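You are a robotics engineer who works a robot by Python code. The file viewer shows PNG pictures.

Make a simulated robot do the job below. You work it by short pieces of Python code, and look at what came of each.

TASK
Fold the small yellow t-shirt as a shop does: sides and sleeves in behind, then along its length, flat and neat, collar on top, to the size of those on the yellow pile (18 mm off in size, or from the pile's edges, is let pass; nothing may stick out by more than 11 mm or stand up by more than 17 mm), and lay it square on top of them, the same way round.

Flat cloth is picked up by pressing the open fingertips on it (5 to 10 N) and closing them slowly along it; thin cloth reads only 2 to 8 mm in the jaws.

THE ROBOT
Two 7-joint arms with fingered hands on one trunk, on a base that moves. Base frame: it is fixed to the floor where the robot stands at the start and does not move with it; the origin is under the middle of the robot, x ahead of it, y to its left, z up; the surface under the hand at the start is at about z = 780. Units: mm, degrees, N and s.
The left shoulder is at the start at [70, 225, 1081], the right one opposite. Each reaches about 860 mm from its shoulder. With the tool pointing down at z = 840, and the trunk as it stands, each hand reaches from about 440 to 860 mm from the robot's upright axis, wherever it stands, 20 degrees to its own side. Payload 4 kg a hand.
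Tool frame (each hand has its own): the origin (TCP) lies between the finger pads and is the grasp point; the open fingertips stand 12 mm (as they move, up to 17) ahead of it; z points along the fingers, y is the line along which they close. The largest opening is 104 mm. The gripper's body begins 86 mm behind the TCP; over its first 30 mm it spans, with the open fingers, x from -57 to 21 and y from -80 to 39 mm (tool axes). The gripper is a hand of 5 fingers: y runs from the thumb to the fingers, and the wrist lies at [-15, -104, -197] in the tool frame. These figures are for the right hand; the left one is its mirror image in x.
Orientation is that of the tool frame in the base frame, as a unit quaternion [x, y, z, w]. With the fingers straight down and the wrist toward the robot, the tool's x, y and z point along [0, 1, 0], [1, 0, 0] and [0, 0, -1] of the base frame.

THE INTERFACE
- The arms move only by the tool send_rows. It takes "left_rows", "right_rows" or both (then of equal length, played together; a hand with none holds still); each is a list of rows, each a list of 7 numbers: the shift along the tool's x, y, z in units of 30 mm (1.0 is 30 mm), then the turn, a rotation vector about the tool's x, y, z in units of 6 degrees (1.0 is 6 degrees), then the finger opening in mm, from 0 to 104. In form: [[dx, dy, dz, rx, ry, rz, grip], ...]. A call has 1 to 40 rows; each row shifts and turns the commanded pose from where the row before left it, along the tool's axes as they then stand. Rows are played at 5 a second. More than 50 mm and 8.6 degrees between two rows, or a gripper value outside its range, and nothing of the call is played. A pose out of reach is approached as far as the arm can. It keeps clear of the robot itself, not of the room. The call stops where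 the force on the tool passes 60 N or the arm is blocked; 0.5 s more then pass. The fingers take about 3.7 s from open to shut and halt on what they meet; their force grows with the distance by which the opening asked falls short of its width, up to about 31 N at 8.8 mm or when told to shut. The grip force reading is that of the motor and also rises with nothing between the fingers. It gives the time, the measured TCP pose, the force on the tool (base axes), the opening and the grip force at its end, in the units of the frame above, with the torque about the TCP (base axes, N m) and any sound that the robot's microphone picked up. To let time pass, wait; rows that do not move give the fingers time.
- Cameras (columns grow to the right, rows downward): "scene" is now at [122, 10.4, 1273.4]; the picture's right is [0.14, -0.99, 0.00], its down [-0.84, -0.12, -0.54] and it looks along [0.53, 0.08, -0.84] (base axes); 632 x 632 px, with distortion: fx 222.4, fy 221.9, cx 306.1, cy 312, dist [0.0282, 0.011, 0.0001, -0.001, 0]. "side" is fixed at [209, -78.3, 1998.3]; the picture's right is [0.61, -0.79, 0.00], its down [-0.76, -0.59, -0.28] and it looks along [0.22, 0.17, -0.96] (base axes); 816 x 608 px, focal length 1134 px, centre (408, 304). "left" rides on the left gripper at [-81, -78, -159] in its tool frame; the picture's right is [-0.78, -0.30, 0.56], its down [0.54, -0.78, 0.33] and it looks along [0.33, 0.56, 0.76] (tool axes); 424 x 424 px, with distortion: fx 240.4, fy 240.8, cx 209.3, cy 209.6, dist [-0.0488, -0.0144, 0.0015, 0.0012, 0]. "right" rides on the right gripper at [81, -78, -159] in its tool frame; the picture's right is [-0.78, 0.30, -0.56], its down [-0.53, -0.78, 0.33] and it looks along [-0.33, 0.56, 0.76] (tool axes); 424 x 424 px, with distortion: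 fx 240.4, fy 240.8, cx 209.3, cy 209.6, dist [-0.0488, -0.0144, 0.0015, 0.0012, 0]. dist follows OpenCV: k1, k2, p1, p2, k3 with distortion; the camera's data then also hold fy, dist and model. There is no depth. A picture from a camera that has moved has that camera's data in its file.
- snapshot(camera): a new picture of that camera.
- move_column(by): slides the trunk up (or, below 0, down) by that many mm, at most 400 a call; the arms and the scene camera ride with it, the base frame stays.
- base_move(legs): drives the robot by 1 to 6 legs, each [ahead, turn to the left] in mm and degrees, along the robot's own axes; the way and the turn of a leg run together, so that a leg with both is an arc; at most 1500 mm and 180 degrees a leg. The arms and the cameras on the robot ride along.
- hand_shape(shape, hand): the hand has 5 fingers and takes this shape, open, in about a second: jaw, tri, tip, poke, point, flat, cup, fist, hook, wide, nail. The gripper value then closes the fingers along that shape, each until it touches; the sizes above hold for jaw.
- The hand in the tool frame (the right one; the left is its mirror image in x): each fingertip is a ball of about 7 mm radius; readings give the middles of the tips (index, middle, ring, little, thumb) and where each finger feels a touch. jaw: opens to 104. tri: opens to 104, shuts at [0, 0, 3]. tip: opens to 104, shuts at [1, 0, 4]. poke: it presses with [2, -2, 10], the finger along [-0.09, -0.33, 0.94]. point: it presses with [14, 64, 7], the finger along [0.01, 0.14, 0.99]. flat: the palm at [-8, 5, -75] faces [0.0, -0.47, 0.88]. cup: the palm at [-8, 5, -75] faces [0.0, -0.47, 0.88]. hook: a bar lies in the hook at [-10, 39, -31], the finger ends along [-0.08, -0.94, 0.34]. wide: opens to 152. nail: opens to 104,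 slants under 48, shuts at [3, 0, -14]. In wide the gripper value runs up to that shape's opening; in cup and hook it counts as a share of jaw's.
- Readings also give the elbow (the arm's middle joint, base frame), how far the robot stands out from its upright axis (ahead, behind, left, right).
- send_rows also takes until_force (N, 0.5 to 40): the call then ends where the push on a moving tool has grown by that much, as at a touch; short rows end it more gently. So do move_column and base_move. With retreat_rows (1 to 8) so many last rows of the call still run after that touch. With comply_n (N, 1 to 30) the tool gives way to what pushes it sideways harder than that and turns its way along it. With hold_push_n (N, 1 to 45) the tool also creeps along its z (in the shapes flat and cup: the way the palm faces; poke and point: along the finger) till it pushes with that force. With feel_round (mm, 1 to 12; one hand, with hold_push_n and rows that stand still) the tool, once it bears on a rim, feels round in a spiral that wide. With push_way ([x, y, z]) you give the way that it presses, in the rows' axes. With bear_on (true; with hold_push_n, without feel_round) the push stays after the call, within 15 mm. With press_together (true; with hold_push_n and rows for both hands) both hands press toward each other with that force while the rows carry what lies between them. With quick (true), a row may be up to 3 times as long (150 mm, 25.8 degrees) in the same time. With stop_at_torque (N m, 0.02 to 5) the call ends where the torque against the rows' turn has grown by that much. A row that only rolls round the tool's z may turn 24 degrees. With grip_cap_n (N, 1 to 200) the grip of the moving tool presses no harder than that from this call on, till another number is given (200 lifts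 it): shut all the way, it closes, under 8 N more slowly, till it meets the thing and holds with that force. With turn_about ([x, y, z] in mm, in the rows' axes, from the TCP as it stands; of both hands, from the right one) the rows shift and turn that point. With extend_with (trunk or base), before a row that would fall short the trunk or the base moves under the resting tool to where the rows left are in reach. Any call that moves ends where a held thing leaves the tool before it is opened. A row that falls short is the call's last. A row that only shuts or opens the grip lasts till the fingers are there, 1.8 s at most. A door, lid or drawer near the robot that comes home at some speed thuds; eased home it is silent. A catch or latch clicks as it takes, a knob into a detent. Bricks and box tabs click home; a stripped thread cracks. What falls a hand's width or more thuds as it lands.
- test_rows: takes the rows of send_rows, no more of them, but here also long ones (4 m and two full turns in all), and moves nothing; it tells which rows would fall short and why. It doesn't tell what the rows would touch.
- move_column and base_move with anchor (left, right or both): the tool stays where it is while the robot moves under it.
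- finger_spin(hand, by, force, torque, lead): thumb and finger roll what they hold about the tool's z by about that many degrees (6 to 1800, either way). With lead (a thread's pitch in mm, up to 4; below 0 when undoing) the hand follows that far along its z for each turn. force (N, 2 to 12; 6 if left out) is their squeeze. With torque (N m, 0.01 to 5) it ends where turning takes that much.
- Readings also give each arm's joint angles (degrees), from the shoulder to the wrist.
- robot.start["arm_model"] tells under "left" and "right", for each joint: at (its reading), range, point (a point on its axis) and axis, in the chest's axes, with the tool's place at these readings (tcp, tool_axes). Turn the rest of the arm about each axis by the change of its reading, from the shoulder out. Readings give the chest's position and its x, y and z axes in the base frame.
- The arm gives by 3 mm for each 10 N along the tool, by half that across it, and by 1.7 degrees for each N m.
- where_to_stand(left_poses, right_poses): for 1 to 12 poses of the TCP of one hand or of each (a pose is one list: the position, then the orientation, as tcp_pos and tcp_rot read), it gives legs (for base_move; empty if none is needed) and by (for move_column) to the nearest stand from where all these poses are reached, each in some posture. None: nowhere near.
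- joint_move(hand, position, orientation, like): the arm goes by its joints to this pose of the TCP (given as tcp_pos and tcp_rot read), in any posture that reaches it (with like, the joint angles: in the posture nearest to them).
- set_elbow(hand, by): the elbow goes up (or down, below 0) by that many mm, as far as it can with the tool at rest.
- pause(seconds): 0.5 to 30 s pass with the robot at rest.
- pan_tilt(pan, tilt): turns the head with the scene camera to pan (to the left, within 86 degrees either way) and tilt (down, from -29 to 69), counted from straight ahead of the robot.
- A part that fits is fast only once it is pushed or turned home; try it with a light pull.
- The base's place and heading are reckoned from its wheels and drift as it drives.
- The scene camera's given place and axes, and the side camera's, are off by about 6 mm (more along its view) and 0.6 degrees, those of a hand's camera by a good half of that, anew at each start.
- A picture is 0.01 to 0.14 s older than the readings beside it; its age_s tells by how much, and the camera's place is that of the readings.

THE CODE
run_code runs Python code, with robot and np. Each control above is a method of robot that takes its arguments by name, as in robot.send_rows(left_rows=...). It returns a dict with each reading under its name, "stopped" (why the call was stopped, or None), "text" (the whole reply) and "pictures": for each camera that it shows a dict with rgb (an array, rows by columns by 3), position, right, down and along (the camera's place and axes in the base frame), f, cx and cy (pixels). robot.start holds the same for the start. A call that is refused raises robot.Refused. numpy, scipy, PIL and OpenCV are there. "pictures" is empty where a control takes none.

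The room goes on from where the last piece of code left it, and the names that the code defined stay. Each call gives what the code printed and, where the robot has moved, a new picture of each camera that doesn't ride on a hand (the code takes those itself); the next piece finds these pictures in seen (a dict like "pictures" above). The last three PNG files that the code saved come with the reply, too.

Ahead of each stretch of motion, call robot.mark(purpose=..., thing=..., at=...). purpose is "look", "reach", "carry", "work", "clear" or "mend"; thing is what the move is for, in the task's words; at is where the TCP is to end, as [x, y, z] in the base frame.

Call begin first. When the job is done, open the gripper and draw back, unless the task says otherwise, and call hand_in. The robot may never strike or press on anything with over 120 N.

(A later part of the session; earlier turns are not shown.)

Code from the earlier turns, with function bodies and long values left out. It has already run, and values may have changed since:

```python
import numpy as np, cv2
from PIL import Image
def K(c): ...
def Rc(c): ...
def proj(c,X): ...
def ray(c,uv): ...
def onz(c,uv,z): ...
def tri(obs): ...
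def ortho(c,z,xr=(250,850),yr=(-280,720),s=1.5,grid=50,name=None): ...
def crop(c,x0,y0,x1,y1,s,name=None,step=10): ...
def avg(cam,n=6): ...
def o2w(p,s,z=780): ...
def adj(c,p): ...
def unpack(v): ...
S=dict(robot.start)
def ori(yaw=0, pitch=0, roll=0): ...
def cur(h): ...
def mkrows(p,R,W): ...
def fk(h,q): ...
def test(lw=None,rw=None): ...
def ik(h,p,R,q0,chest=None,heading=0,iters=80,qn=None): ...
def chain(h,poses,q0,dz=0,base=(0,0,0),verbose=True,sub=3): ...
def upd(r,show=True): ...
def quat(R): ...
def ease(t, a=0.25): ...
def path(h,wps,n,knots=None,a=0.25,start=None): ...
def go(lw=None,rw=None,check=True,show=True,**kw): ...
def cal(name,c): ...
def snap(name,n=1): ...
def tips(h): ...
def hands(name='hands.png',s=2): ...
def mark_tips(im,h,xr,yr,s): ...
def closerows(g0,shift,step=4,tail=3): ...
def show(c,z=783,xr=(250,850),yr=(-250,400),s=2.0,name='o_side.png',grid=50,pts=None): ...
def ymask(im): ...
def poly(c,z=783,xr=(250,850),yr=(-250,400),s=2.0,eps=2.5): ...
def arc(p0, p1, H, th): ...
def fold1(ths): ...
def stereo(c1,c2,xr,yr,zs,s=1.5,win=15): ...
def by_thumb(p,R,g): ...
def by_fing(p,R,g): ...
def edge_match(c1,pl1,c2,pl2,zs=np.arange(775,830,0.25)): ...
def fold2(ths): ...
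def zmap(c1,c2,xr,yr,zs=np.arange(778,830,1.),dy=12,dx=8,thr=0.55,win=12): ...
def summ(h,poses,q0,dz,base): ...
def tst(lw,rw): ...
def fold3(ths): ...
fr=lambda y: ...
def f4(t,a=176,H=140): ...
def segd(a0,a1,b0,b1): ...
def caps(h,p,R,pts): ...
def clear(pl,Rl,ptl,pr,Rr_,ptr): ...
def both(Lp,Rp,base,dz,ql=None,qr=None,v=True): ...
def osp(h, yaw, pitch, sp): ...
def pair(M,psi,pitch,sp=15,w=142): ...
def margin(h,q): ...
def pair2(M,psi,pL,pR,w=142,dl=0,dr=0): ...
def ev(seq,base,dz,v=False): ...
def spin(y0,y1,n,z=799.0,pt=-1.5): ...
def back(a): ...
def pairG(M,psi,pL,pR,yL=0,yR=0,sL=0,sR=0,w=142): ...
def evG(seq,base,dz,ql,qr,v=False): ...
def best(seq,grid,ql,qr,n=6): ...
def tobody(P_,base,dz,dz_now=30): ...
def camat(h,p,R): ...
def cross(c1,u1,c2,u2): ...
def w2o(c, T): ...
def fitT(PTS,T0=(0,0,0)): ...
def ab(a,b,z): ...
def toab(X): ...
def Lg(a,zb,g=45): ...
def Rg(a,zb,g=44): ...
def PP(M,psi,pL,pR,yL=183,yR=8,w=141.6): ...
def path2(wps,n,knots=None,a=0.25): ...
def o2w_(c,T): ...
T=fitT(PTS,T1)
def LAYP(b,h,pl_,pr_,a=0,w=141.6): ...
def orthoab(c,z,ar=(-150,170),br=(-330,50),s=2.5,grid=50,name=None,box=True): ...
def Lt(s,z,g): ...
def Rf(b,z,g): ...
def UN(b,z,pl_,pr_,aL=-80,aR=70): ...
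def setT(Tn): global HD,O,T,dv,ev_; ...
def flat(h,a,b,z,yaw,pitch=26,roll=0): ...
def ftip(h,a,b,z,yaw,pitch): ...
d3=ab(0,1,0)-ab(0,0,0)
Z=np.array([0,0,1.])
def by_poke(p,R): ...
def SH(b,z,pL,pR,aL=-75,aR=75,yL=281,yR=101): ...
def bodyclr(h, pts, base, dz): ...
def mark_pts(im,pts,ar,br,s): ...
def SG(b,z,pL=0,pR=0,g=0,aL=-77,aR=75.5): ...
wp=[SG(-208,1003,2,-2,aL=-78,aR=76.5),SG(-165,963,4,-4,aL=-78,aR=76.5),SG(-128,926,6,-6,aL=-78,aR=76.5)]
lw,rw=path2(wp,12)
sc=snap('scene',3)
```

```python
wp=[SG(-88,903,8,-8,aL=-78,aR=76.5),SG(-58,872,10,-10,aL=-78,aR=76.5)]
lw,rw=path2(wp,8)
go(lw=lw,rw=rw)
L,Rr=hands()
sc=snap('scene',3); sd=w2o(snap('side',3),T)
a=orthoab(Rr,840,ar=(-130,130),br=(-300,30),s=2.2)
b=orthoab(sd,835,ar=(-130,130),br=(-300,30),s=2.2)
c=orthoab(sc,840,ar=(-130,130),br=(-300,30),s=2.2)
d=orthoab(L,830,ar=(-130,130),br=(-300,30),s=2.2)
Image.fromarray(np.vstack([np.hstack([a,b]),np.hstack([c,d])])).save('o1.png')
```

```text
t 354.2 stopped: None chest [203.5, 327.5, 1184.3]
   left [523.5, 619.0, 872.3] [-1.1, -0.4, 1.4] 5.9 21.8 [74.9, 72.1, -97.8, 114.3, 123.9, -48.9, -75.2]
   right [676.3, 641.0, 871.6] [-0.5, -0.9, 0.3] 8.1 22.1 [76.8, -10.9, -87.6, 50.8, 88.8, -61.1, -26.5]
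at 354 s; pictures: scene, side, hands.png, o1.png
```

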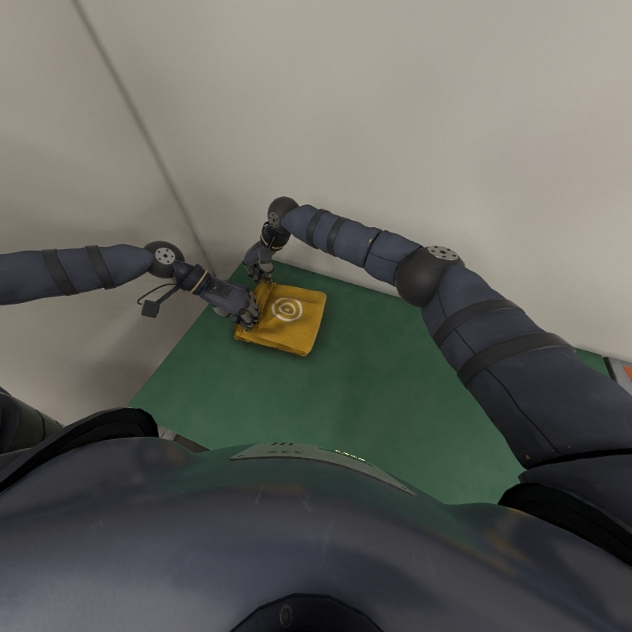

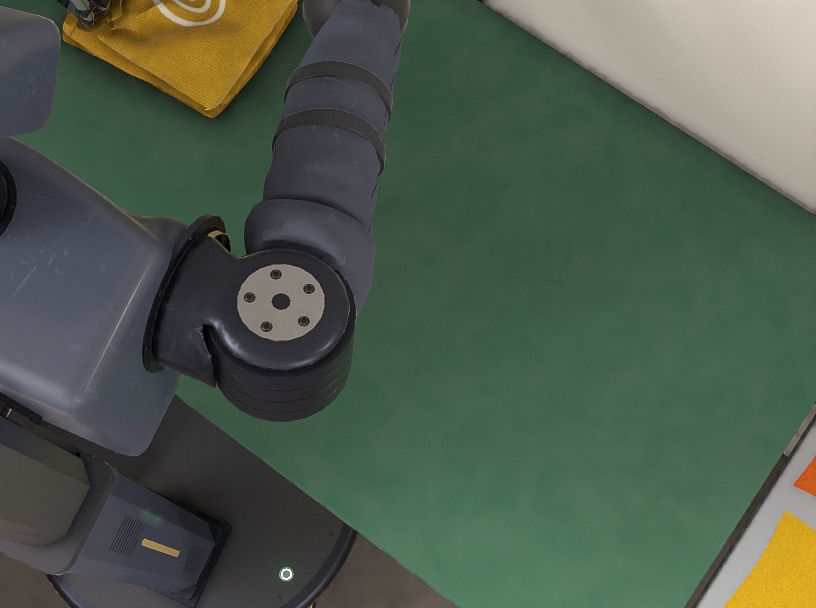

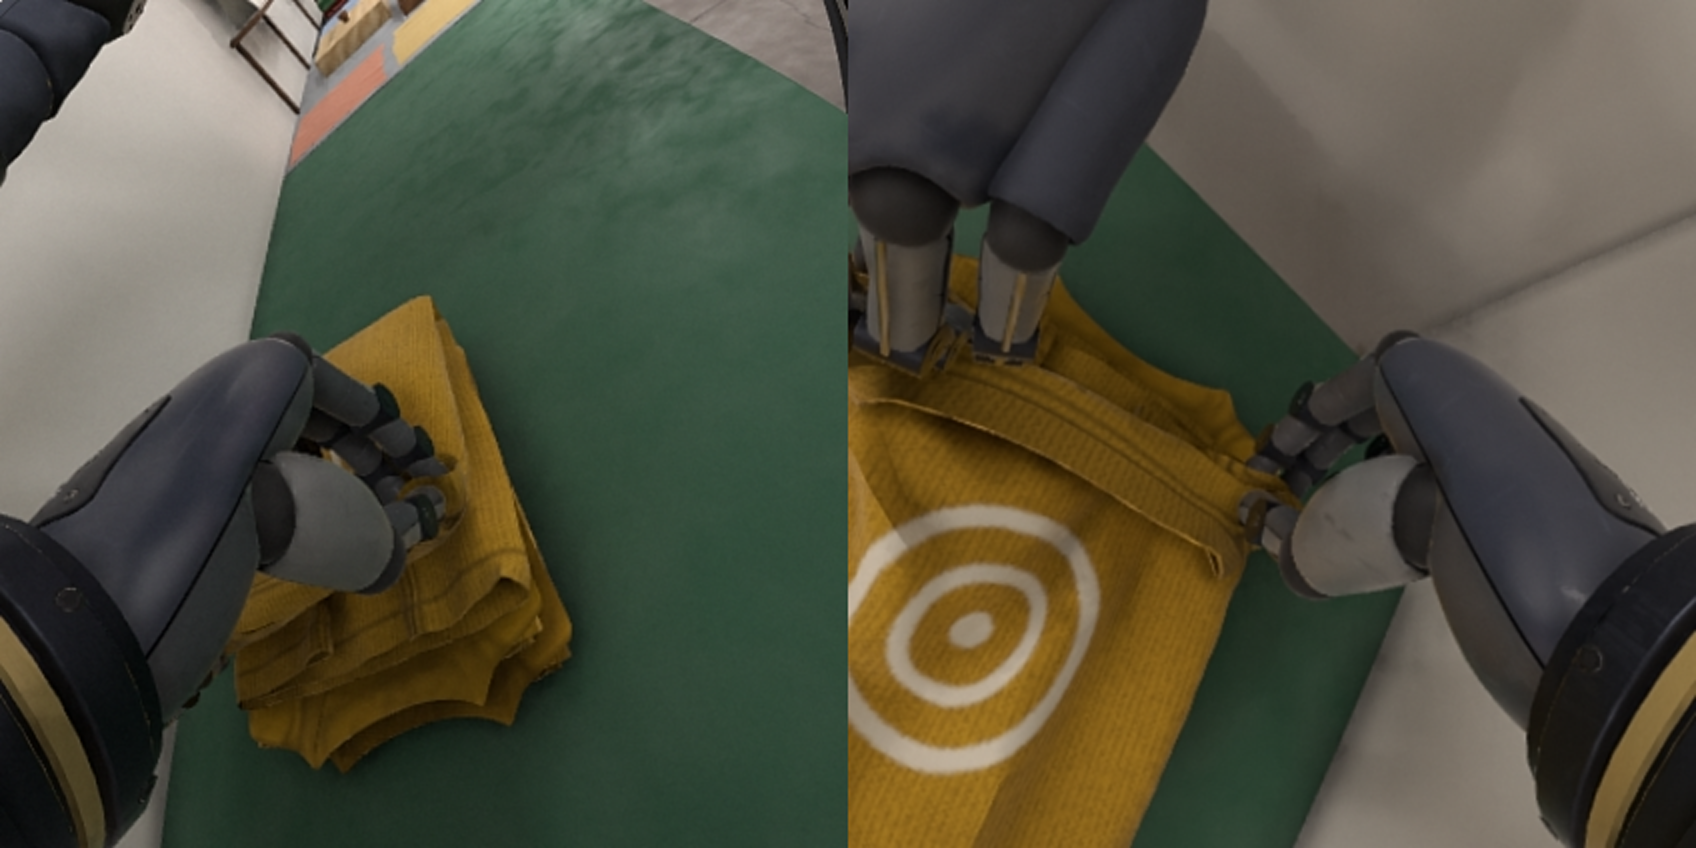

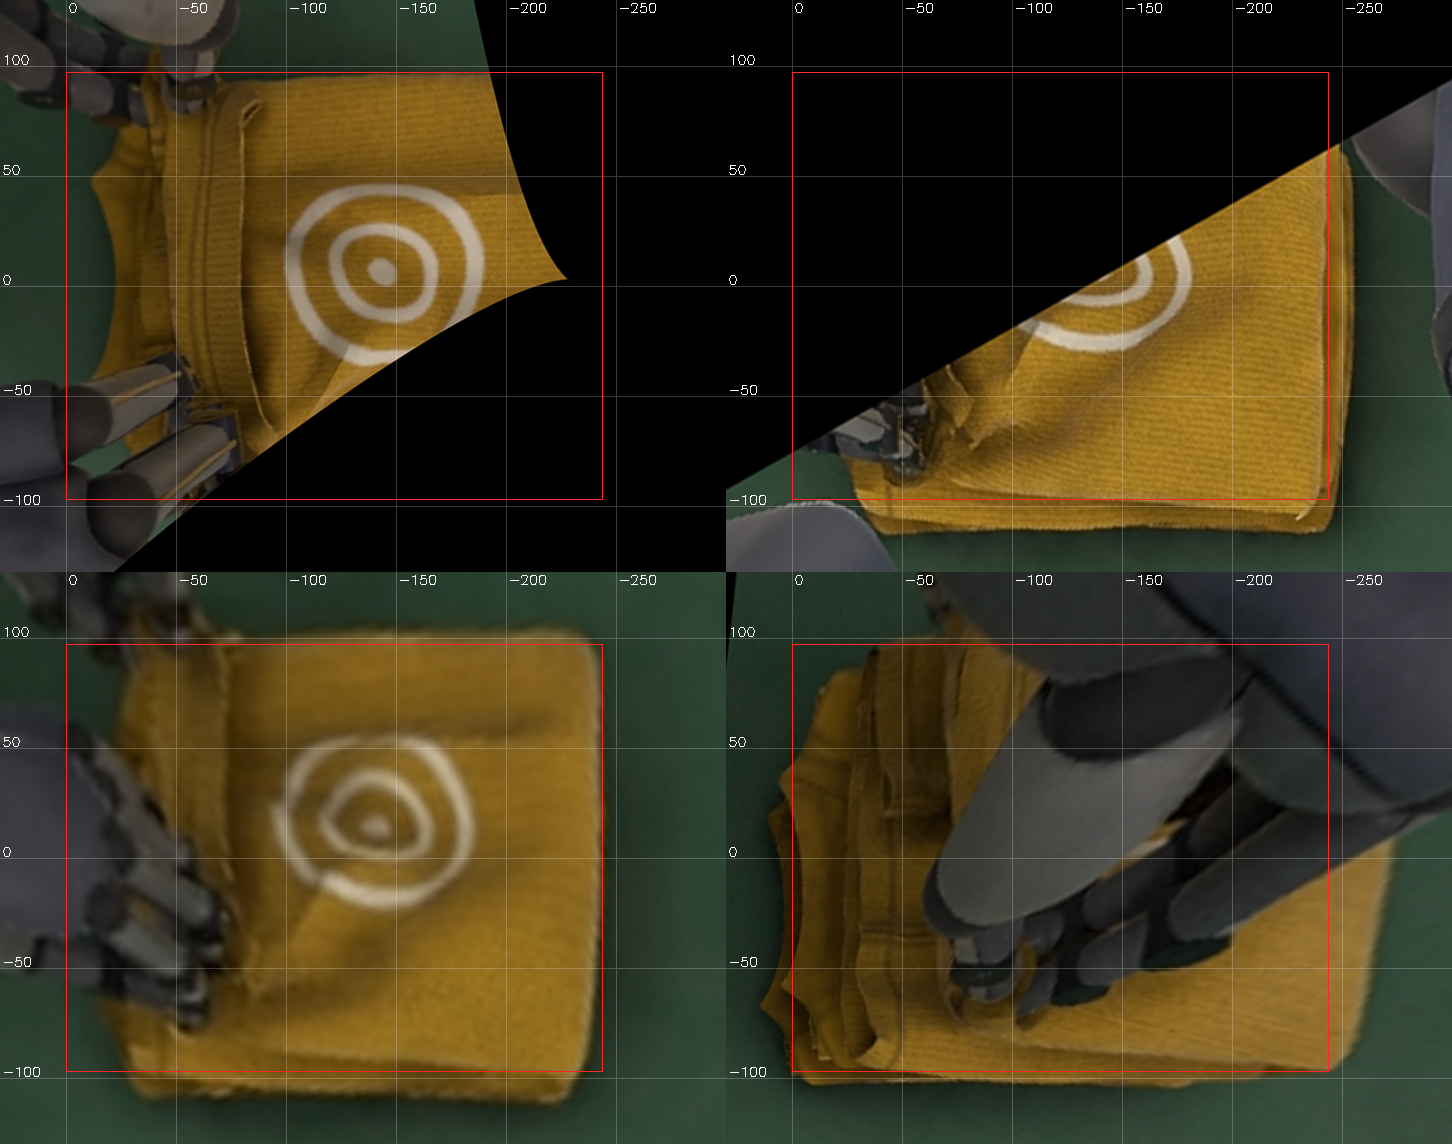

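```python
wp=[SG(-50,850,10,-10,aL=-84,aR=77.5)]
lw,rw=path2(wp,5)
robot.mark(purpose='work',thing='collar half of the yellow t-shirt',at=[float(x) for x in wp[-1][0][0]])
go(lw=lw,rw=rw)
L,Rr=hands()
sc=snap('scene',3); sd=w2o(snap('side',3),T)
def quad(z=840,name='o1.png',ar=(-130,130),br=(-280,40),s=2.3):
    a=orthoab(Rr,z,ar=ar,br=br,s=s); b=orthoab(sd,z,ar=ar,br=br,s=s); c=orthoab(sc,z,ar=ar,br=br,s=s); d=orthoab(L,z,ar=ar,br=br,s=s)
    Image.fromarray(np.vstack([np.hstack([a,b]),np.hstack([c,d])])).save(name)
quad(838)
```

```text
t 355.7 stopped: None chest [203.4, 327.3, 1184.3]
   left [516.7, 625.8, 849.7] [1.3, -1.4, 1.0] 5.9 21.7 [71.3, 72.3, -98.1, 112.4, 125.0, -47.8, -80.4]
   right [676.9, 650.2, 850.1] [-2.1, -0.8, 1.2] 8.1 22.4 [74.8, -14.1, -88.0, 45.2, 87.9, -59.8, -29.2]
at 356 s; pictures: scene, side, hands.png, o1.png
```

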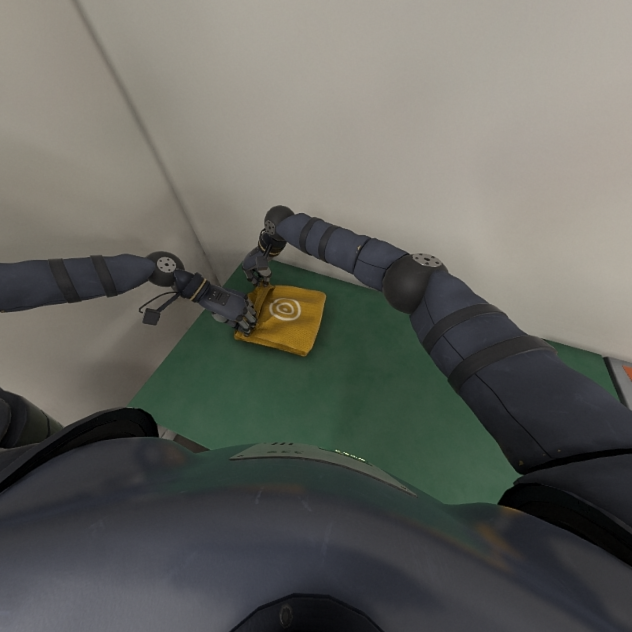

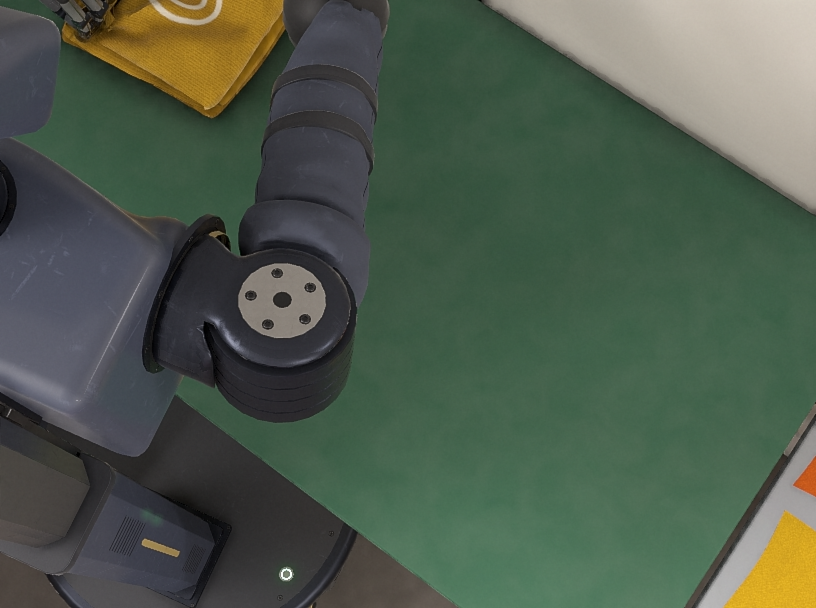

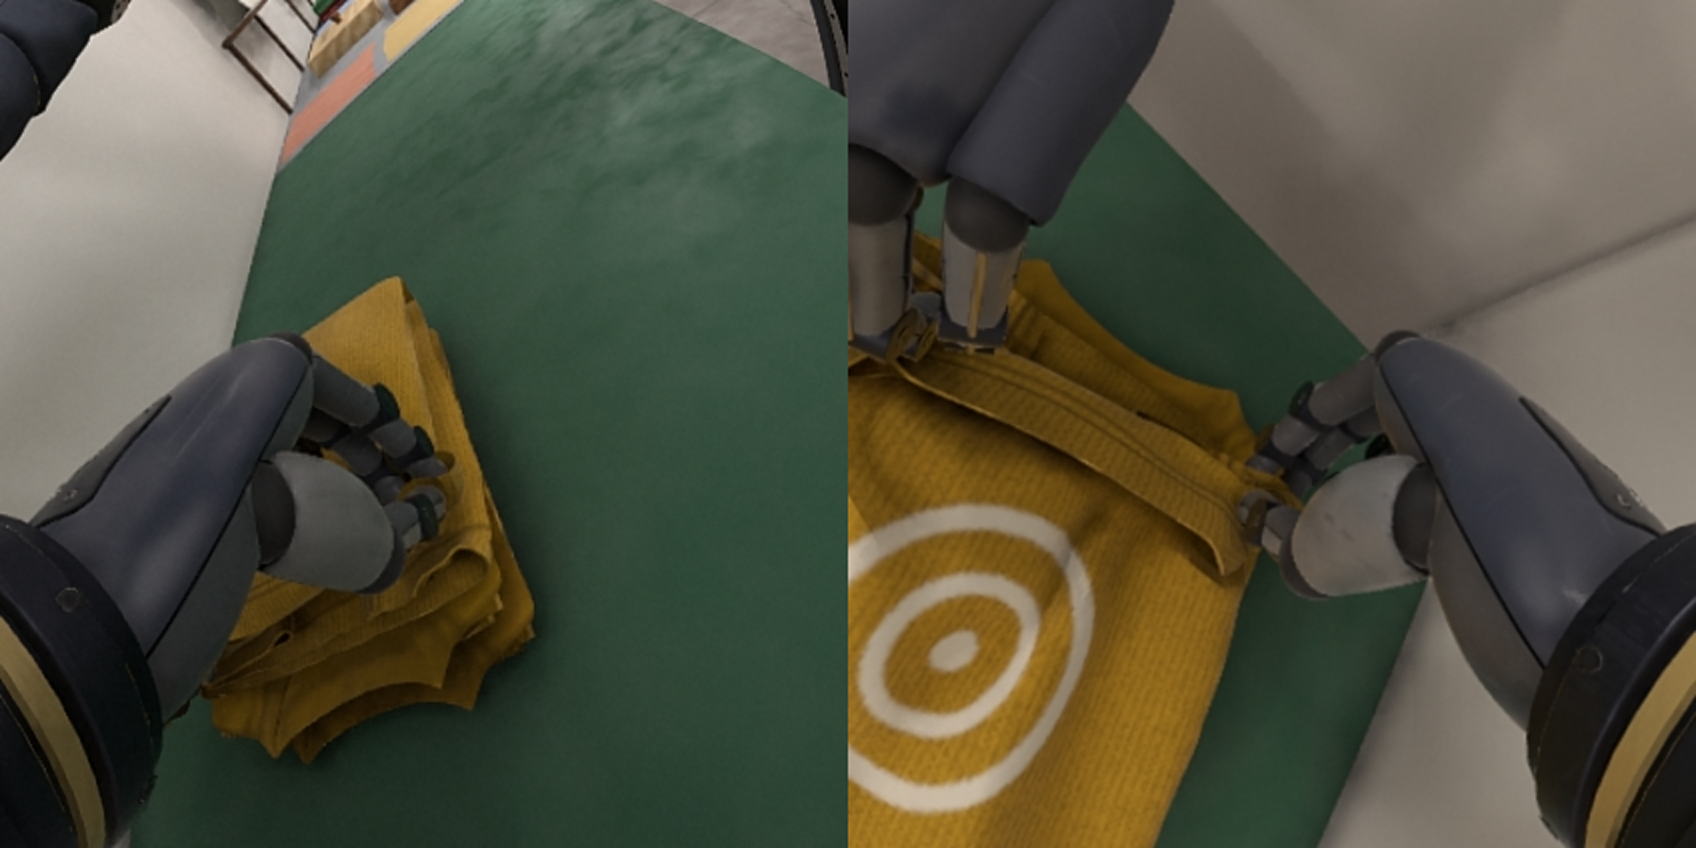

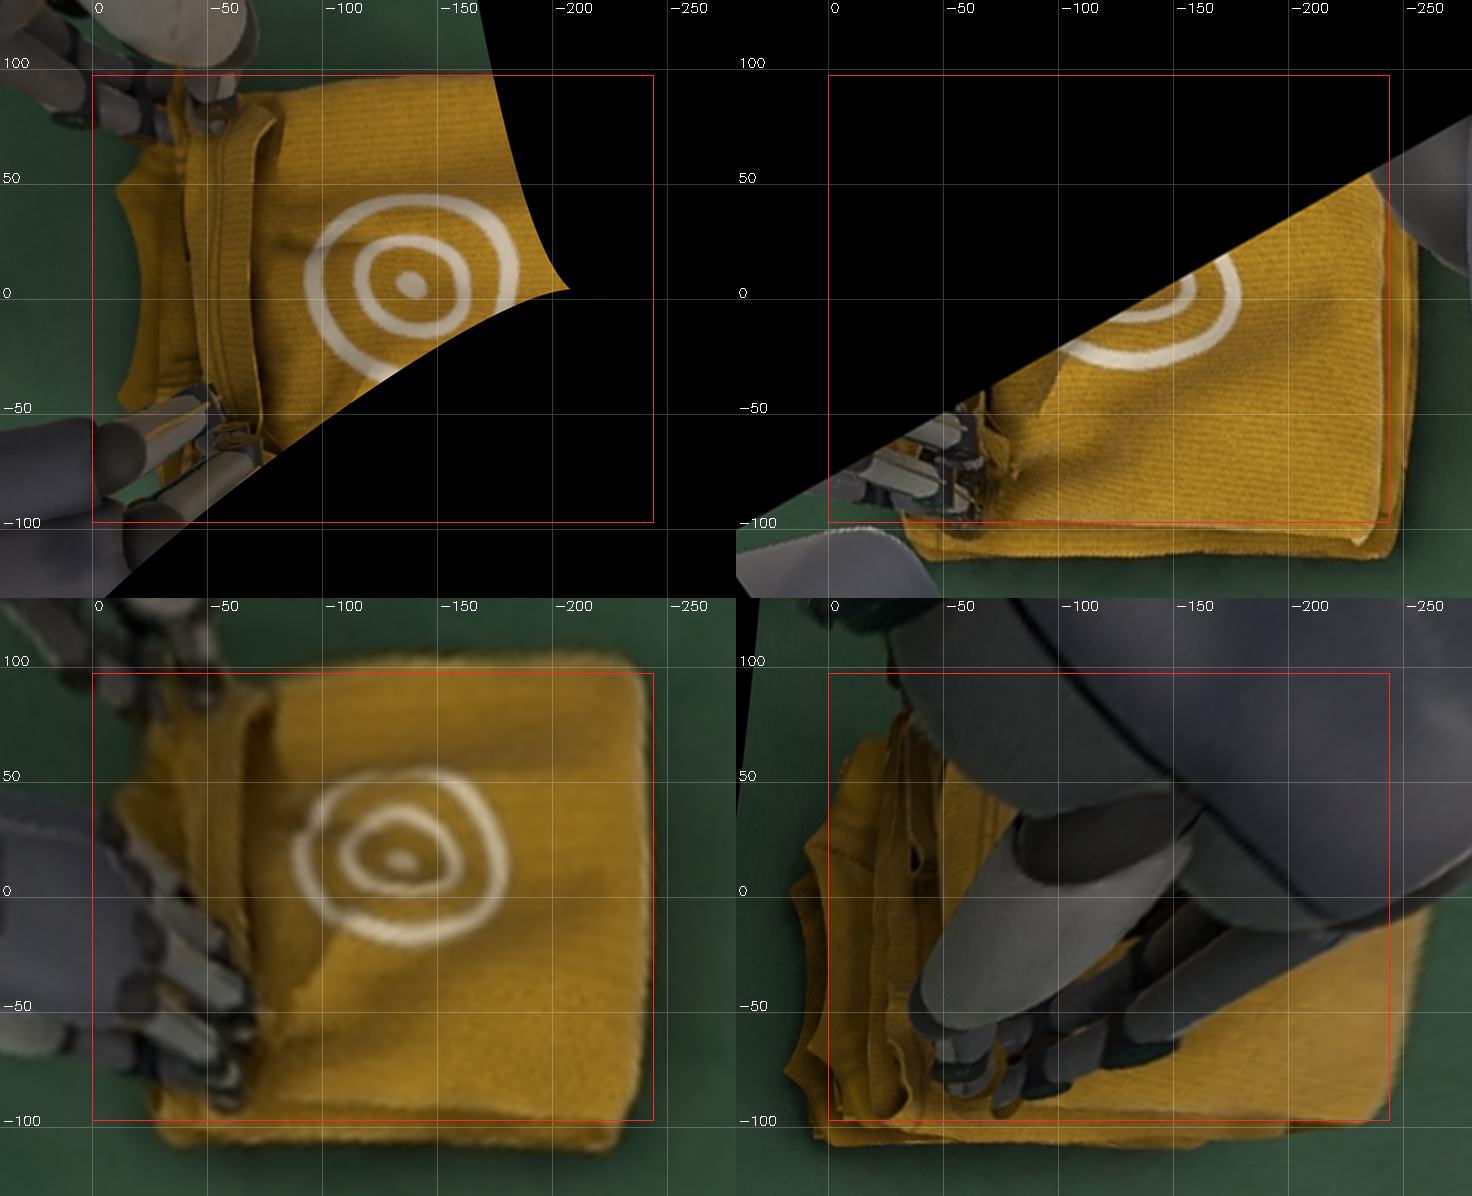

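```python
tl=tips('left'); tr=tips('right')
print([np.round(toab(t)) for t in tl]); print([np.round(toab(t)) for t in tr])
fl=(tl[0]*2+tl[1])/3; thr=tr[4]
p0,R0_=cur('left'); 
fL=p0+R0_@np.array([0,10.,3.7]); tR=cur('right')[0]+cur('right')[1]@np.array([0,-4.,1.5])
print(np.round(toab(fL)),np.round(toab(tR)))
gs=[10,16,22,28,34,40,46,52,52]
lw=[];rw=[]
for k,g in enumerate(gs):
    f=min(1,(k+1)/8)
    lw.append(by_fing(fL-2*f*d3+(1.5*f)*Z,ori(-81,10-26*f),g))
    rw.append(by_thumb(tR-(6*min(1,f*3))*d3+(-1+2*f)*Z,ori(99,-10+26*f),g))
tst(lw,rw)
print([np.round(toab(w[0])) for w in lw]); print([np.round(toab(w[0])) for w in rw])
```

```text
[array([[-90., -63., 848.]]), array([[-72., -58., 849.]]), array([[-57., -55., 851.]]), array([[-41., -54., 863.]]), array([[-85., -50., 851.]])]
[array([[ 73., -39., 844.]]), array([[ 88., -39., 845.]]), array([[107., -43., 850.]]), array([[122., -39., 861.]]), array([[ 77., -51., 850.]])]
[[-84. -61. 848.]] [[ 78. -54. 849.]]
every row is in reach
[array([[-84., -48., 850.]]), array([[-84., -45., 851.]]), array([[-84., -43., 852.]]), array([[-84., -40., 853.]]), array([[-84., -38., 855.]]), array([[-84., -36., 857.]]), array([[-84., -34., 860.]]), array([[-84., -32., 862.]]), array([[-84., -32., 862.]])]
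[array([[ 78., -44., 851.]]), array([[ 78., -43., 851.]]), array([[ 78., -42., 852.]]), array([[ 78., -39., 854.]]), array([[ 78., -36., 856.]]), array([[ 78., -34., 858.]]), array([[ 78., -31., 860.]]), array([[ 78., -29., 863.]]), array([[ 78., -29., 863.]])]
at 356 s; pictures: scene, side
```

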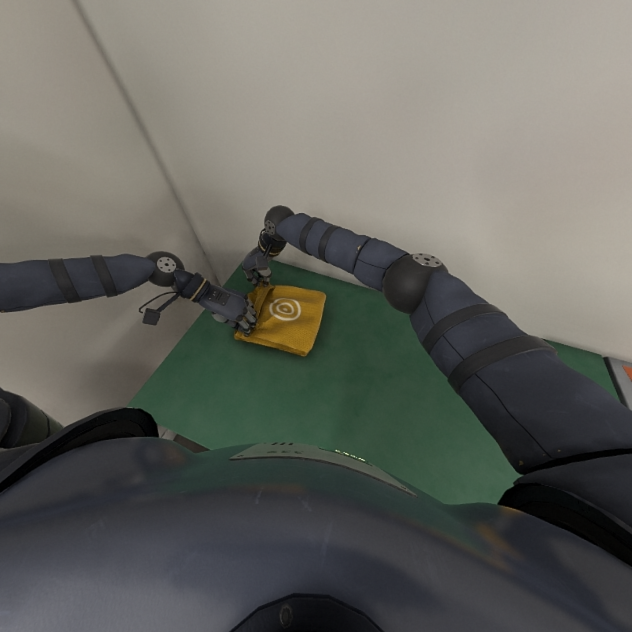

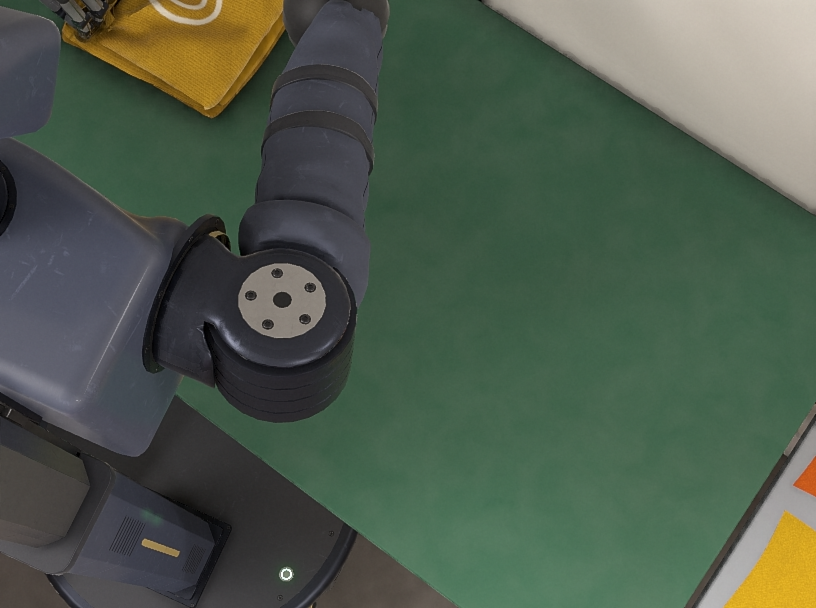

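```python
pl,Rl=cur('left'); pr,Rr_=cur('right')
lw=[(pl,ori(-81,8),10),(pl+0.5*Z,ori(-81,4),15)]; rw=[(pr,ori(99,-7),11),(pr+1*Z,ori(99,-3),15)]
for k,g in enumerate([21,27,33,39,45,51,51]):
    f=min(1,(k+1)/6)
    lw.append(by_fing(ab(-84,-64.5,848.5),ori(-81,4-20*f),g))
    rw.append(by_thumb(ab(78,-64.5,848.5),ori(99,-3+19*f),g))
robot.mark(purpose='work',thing='collar of the yellow t-shirt',at=[float(x) for x in lw[-1][0]])
go(lw=lw,rw=rw)
L,Rr=hands()
sc=snap('scene',3); sd=w2o(snap('side',3),T)
quad(838)
```

```text
t 357.9 stopped: None chest [203.4, 327.8, 1184.4]
   left [514.0, 641.7, 861.2] [3.1, 1.5, 2.5] 50.2 0.1 [84.9, 65.7, -104.9, 121.9, 92.2, -58.3, -42.6]
   right [673.8, 667.0, 861.4] [0.1, -1.3, -1.7] 53.2 0.1 [65.5, -1.1, -80.4, 60.3, 95.8, -40.2, -40.8]
at 359 s; pictures: scene, side, hands.png, o1.png
```

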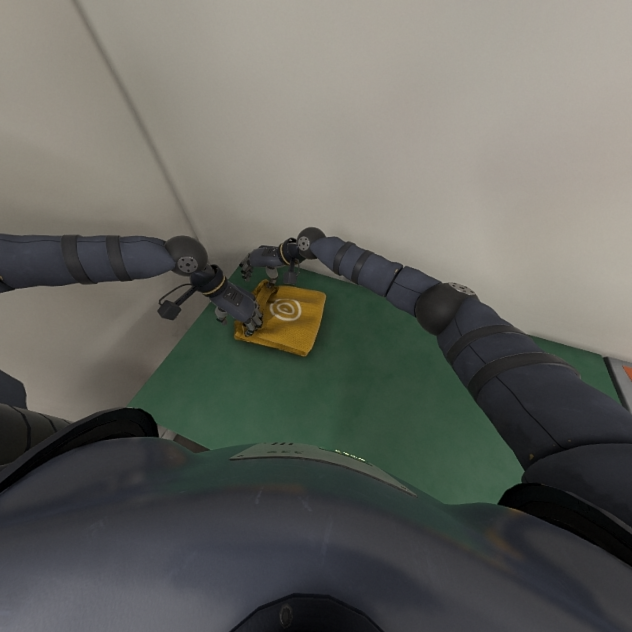

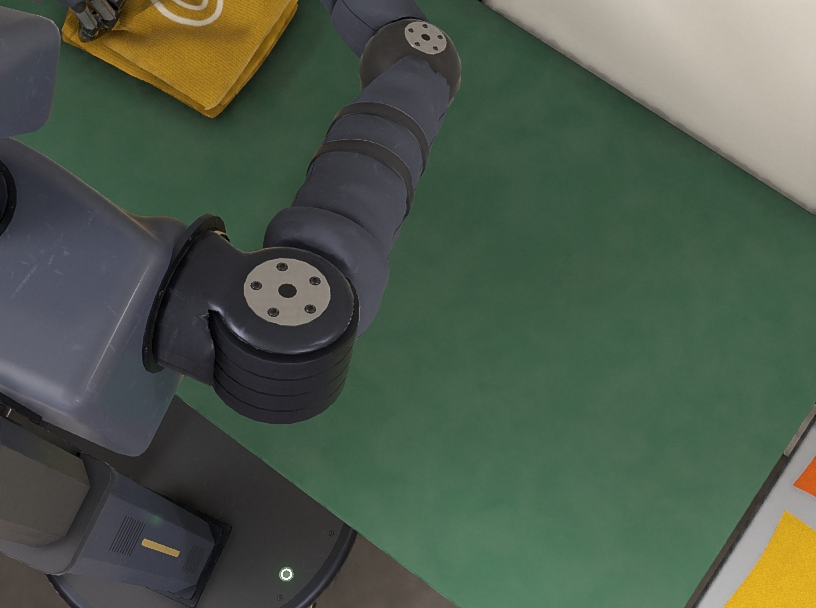

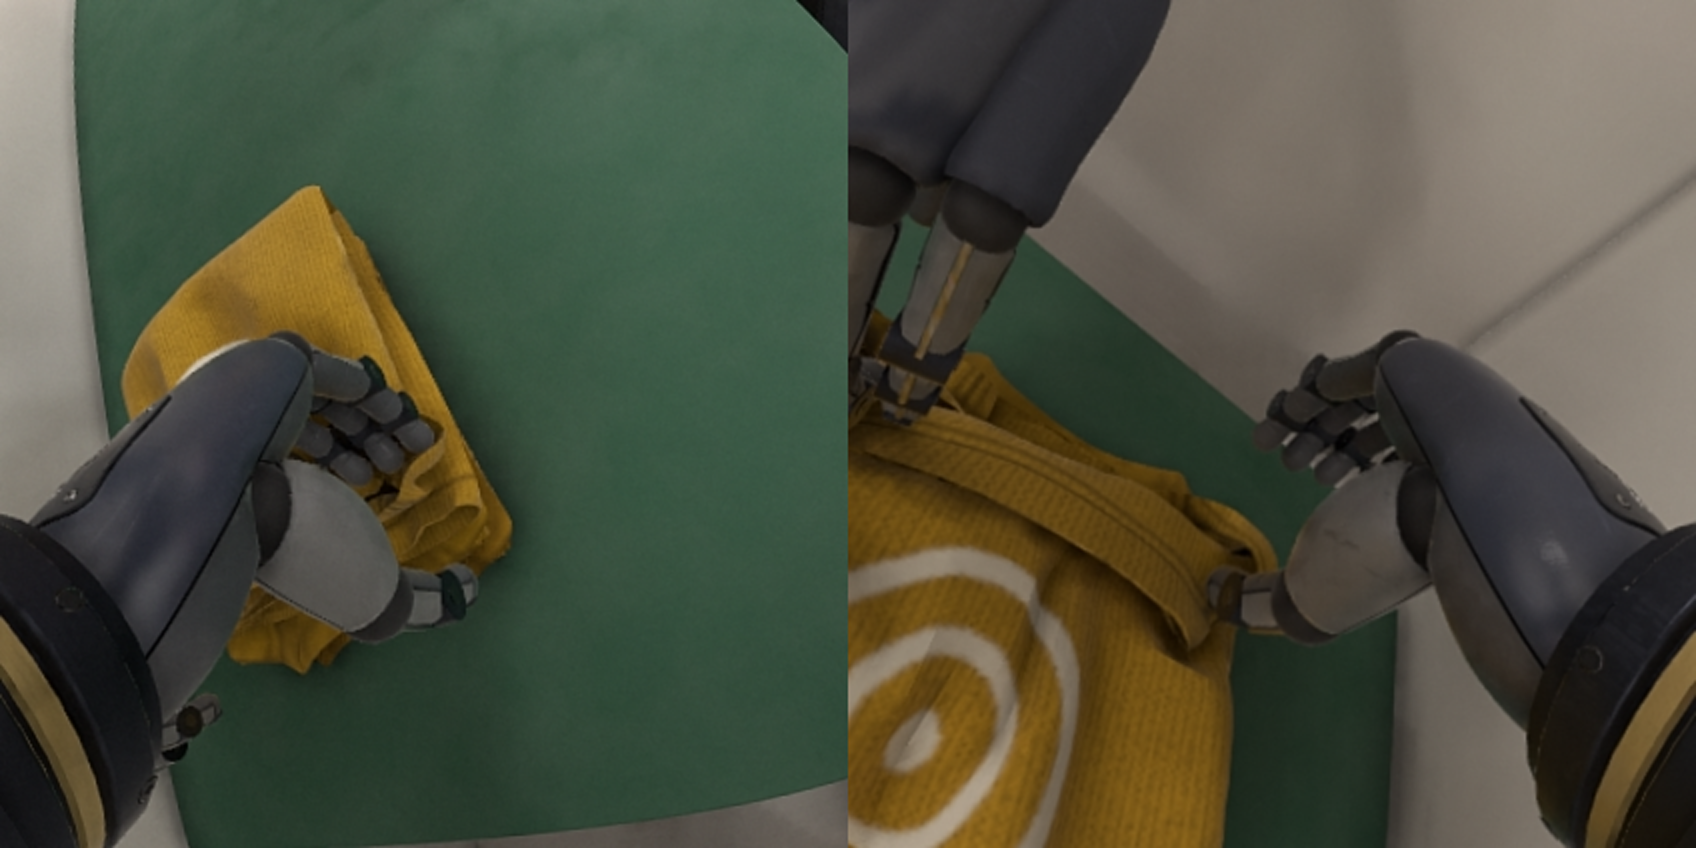

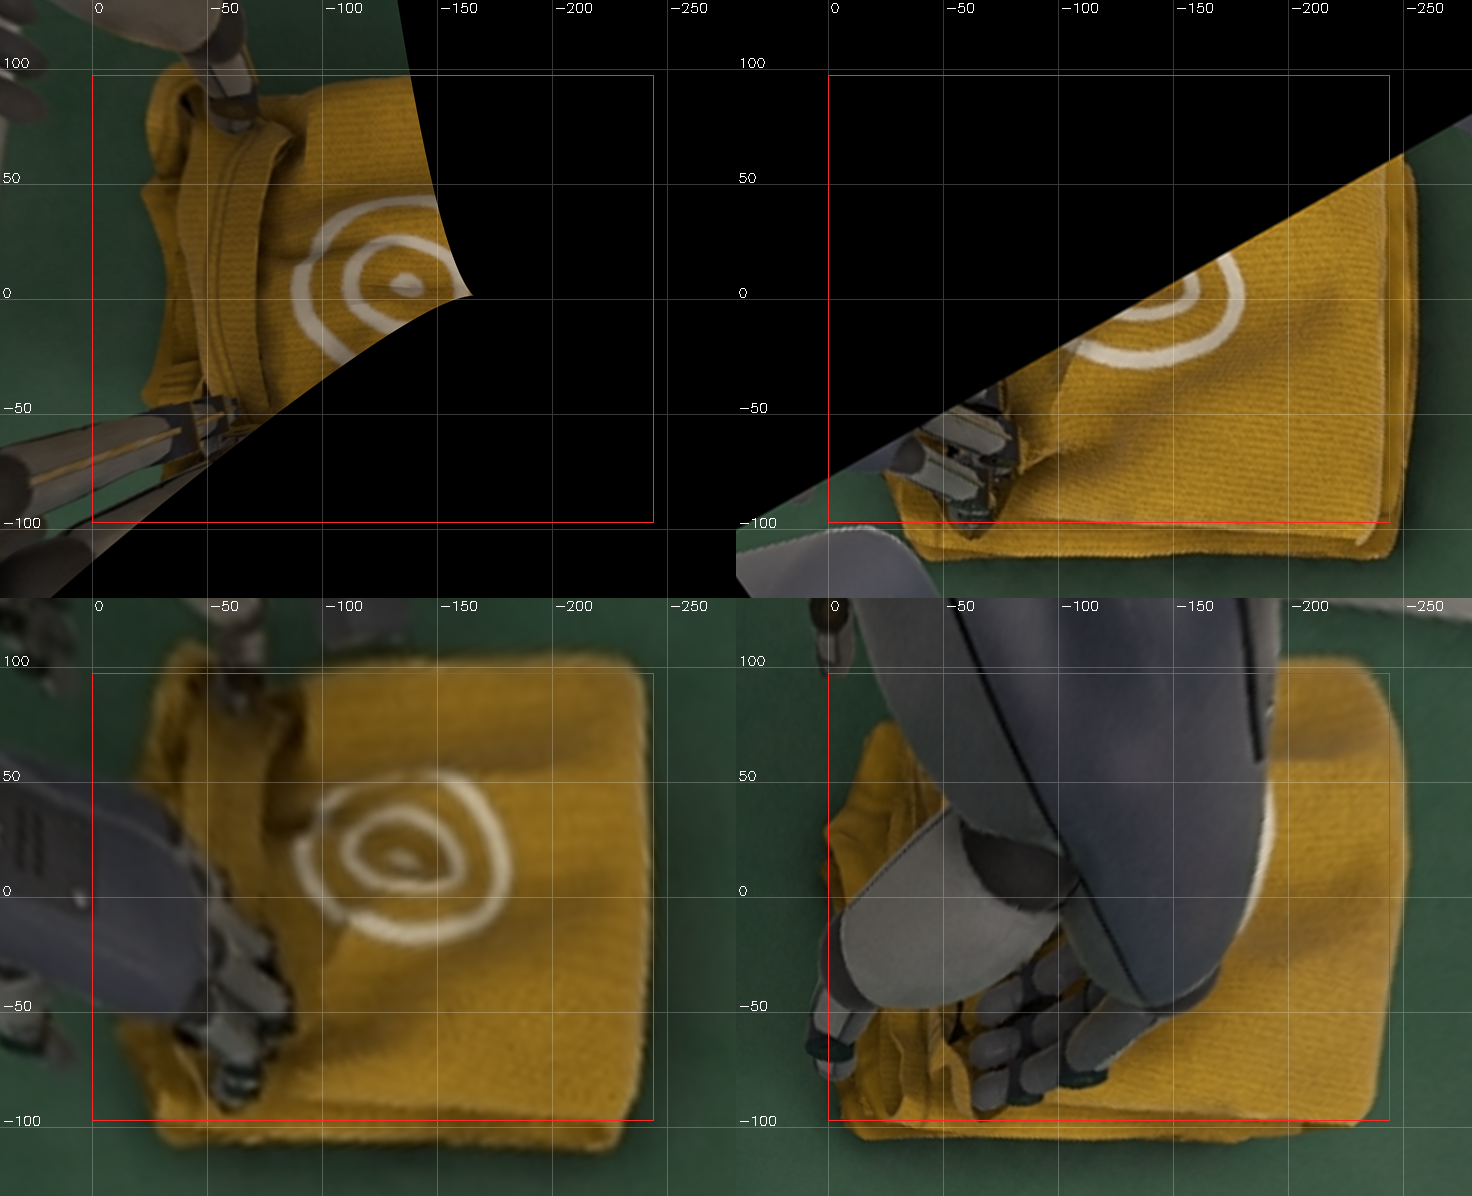

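```python
wl=by_fing(ab(-83,-36,849.5),ori(-81,-16),51); wr=by_thumb(ab(77,-36,848),ori(99,16),51)
robot.mark(purpose='work',thing='collar of the yellow t-shirt',at=[float(x) for x in wl[0]])
go(lw=path('left',[wl],6),rw=path('right',[wr],6))
L,Rr=hands()
sc=snap('scene',3); sd=w2o(snap('side',3),T)
quad(838)
```

```text
t 360.8 stopped: None chest [203.4, 327.6, 1184.3]
   left [510.3, 670.5, 862.8] [1.0, -1.3, 0.2] 50.5 0.1 [86.4, 69.3, -106.0, 120.2, 95.0, -59.5, -48.6]
   right [669.2, 693.7, 860.5] [-0.3, 0.1, -0.6] 50.8 0.0 [68.3, -6.4, -84.6, 53.4, 101.3, -38.2, -42.9]
at 361 s; pictures: scene, side, hands.png, o1.png
```

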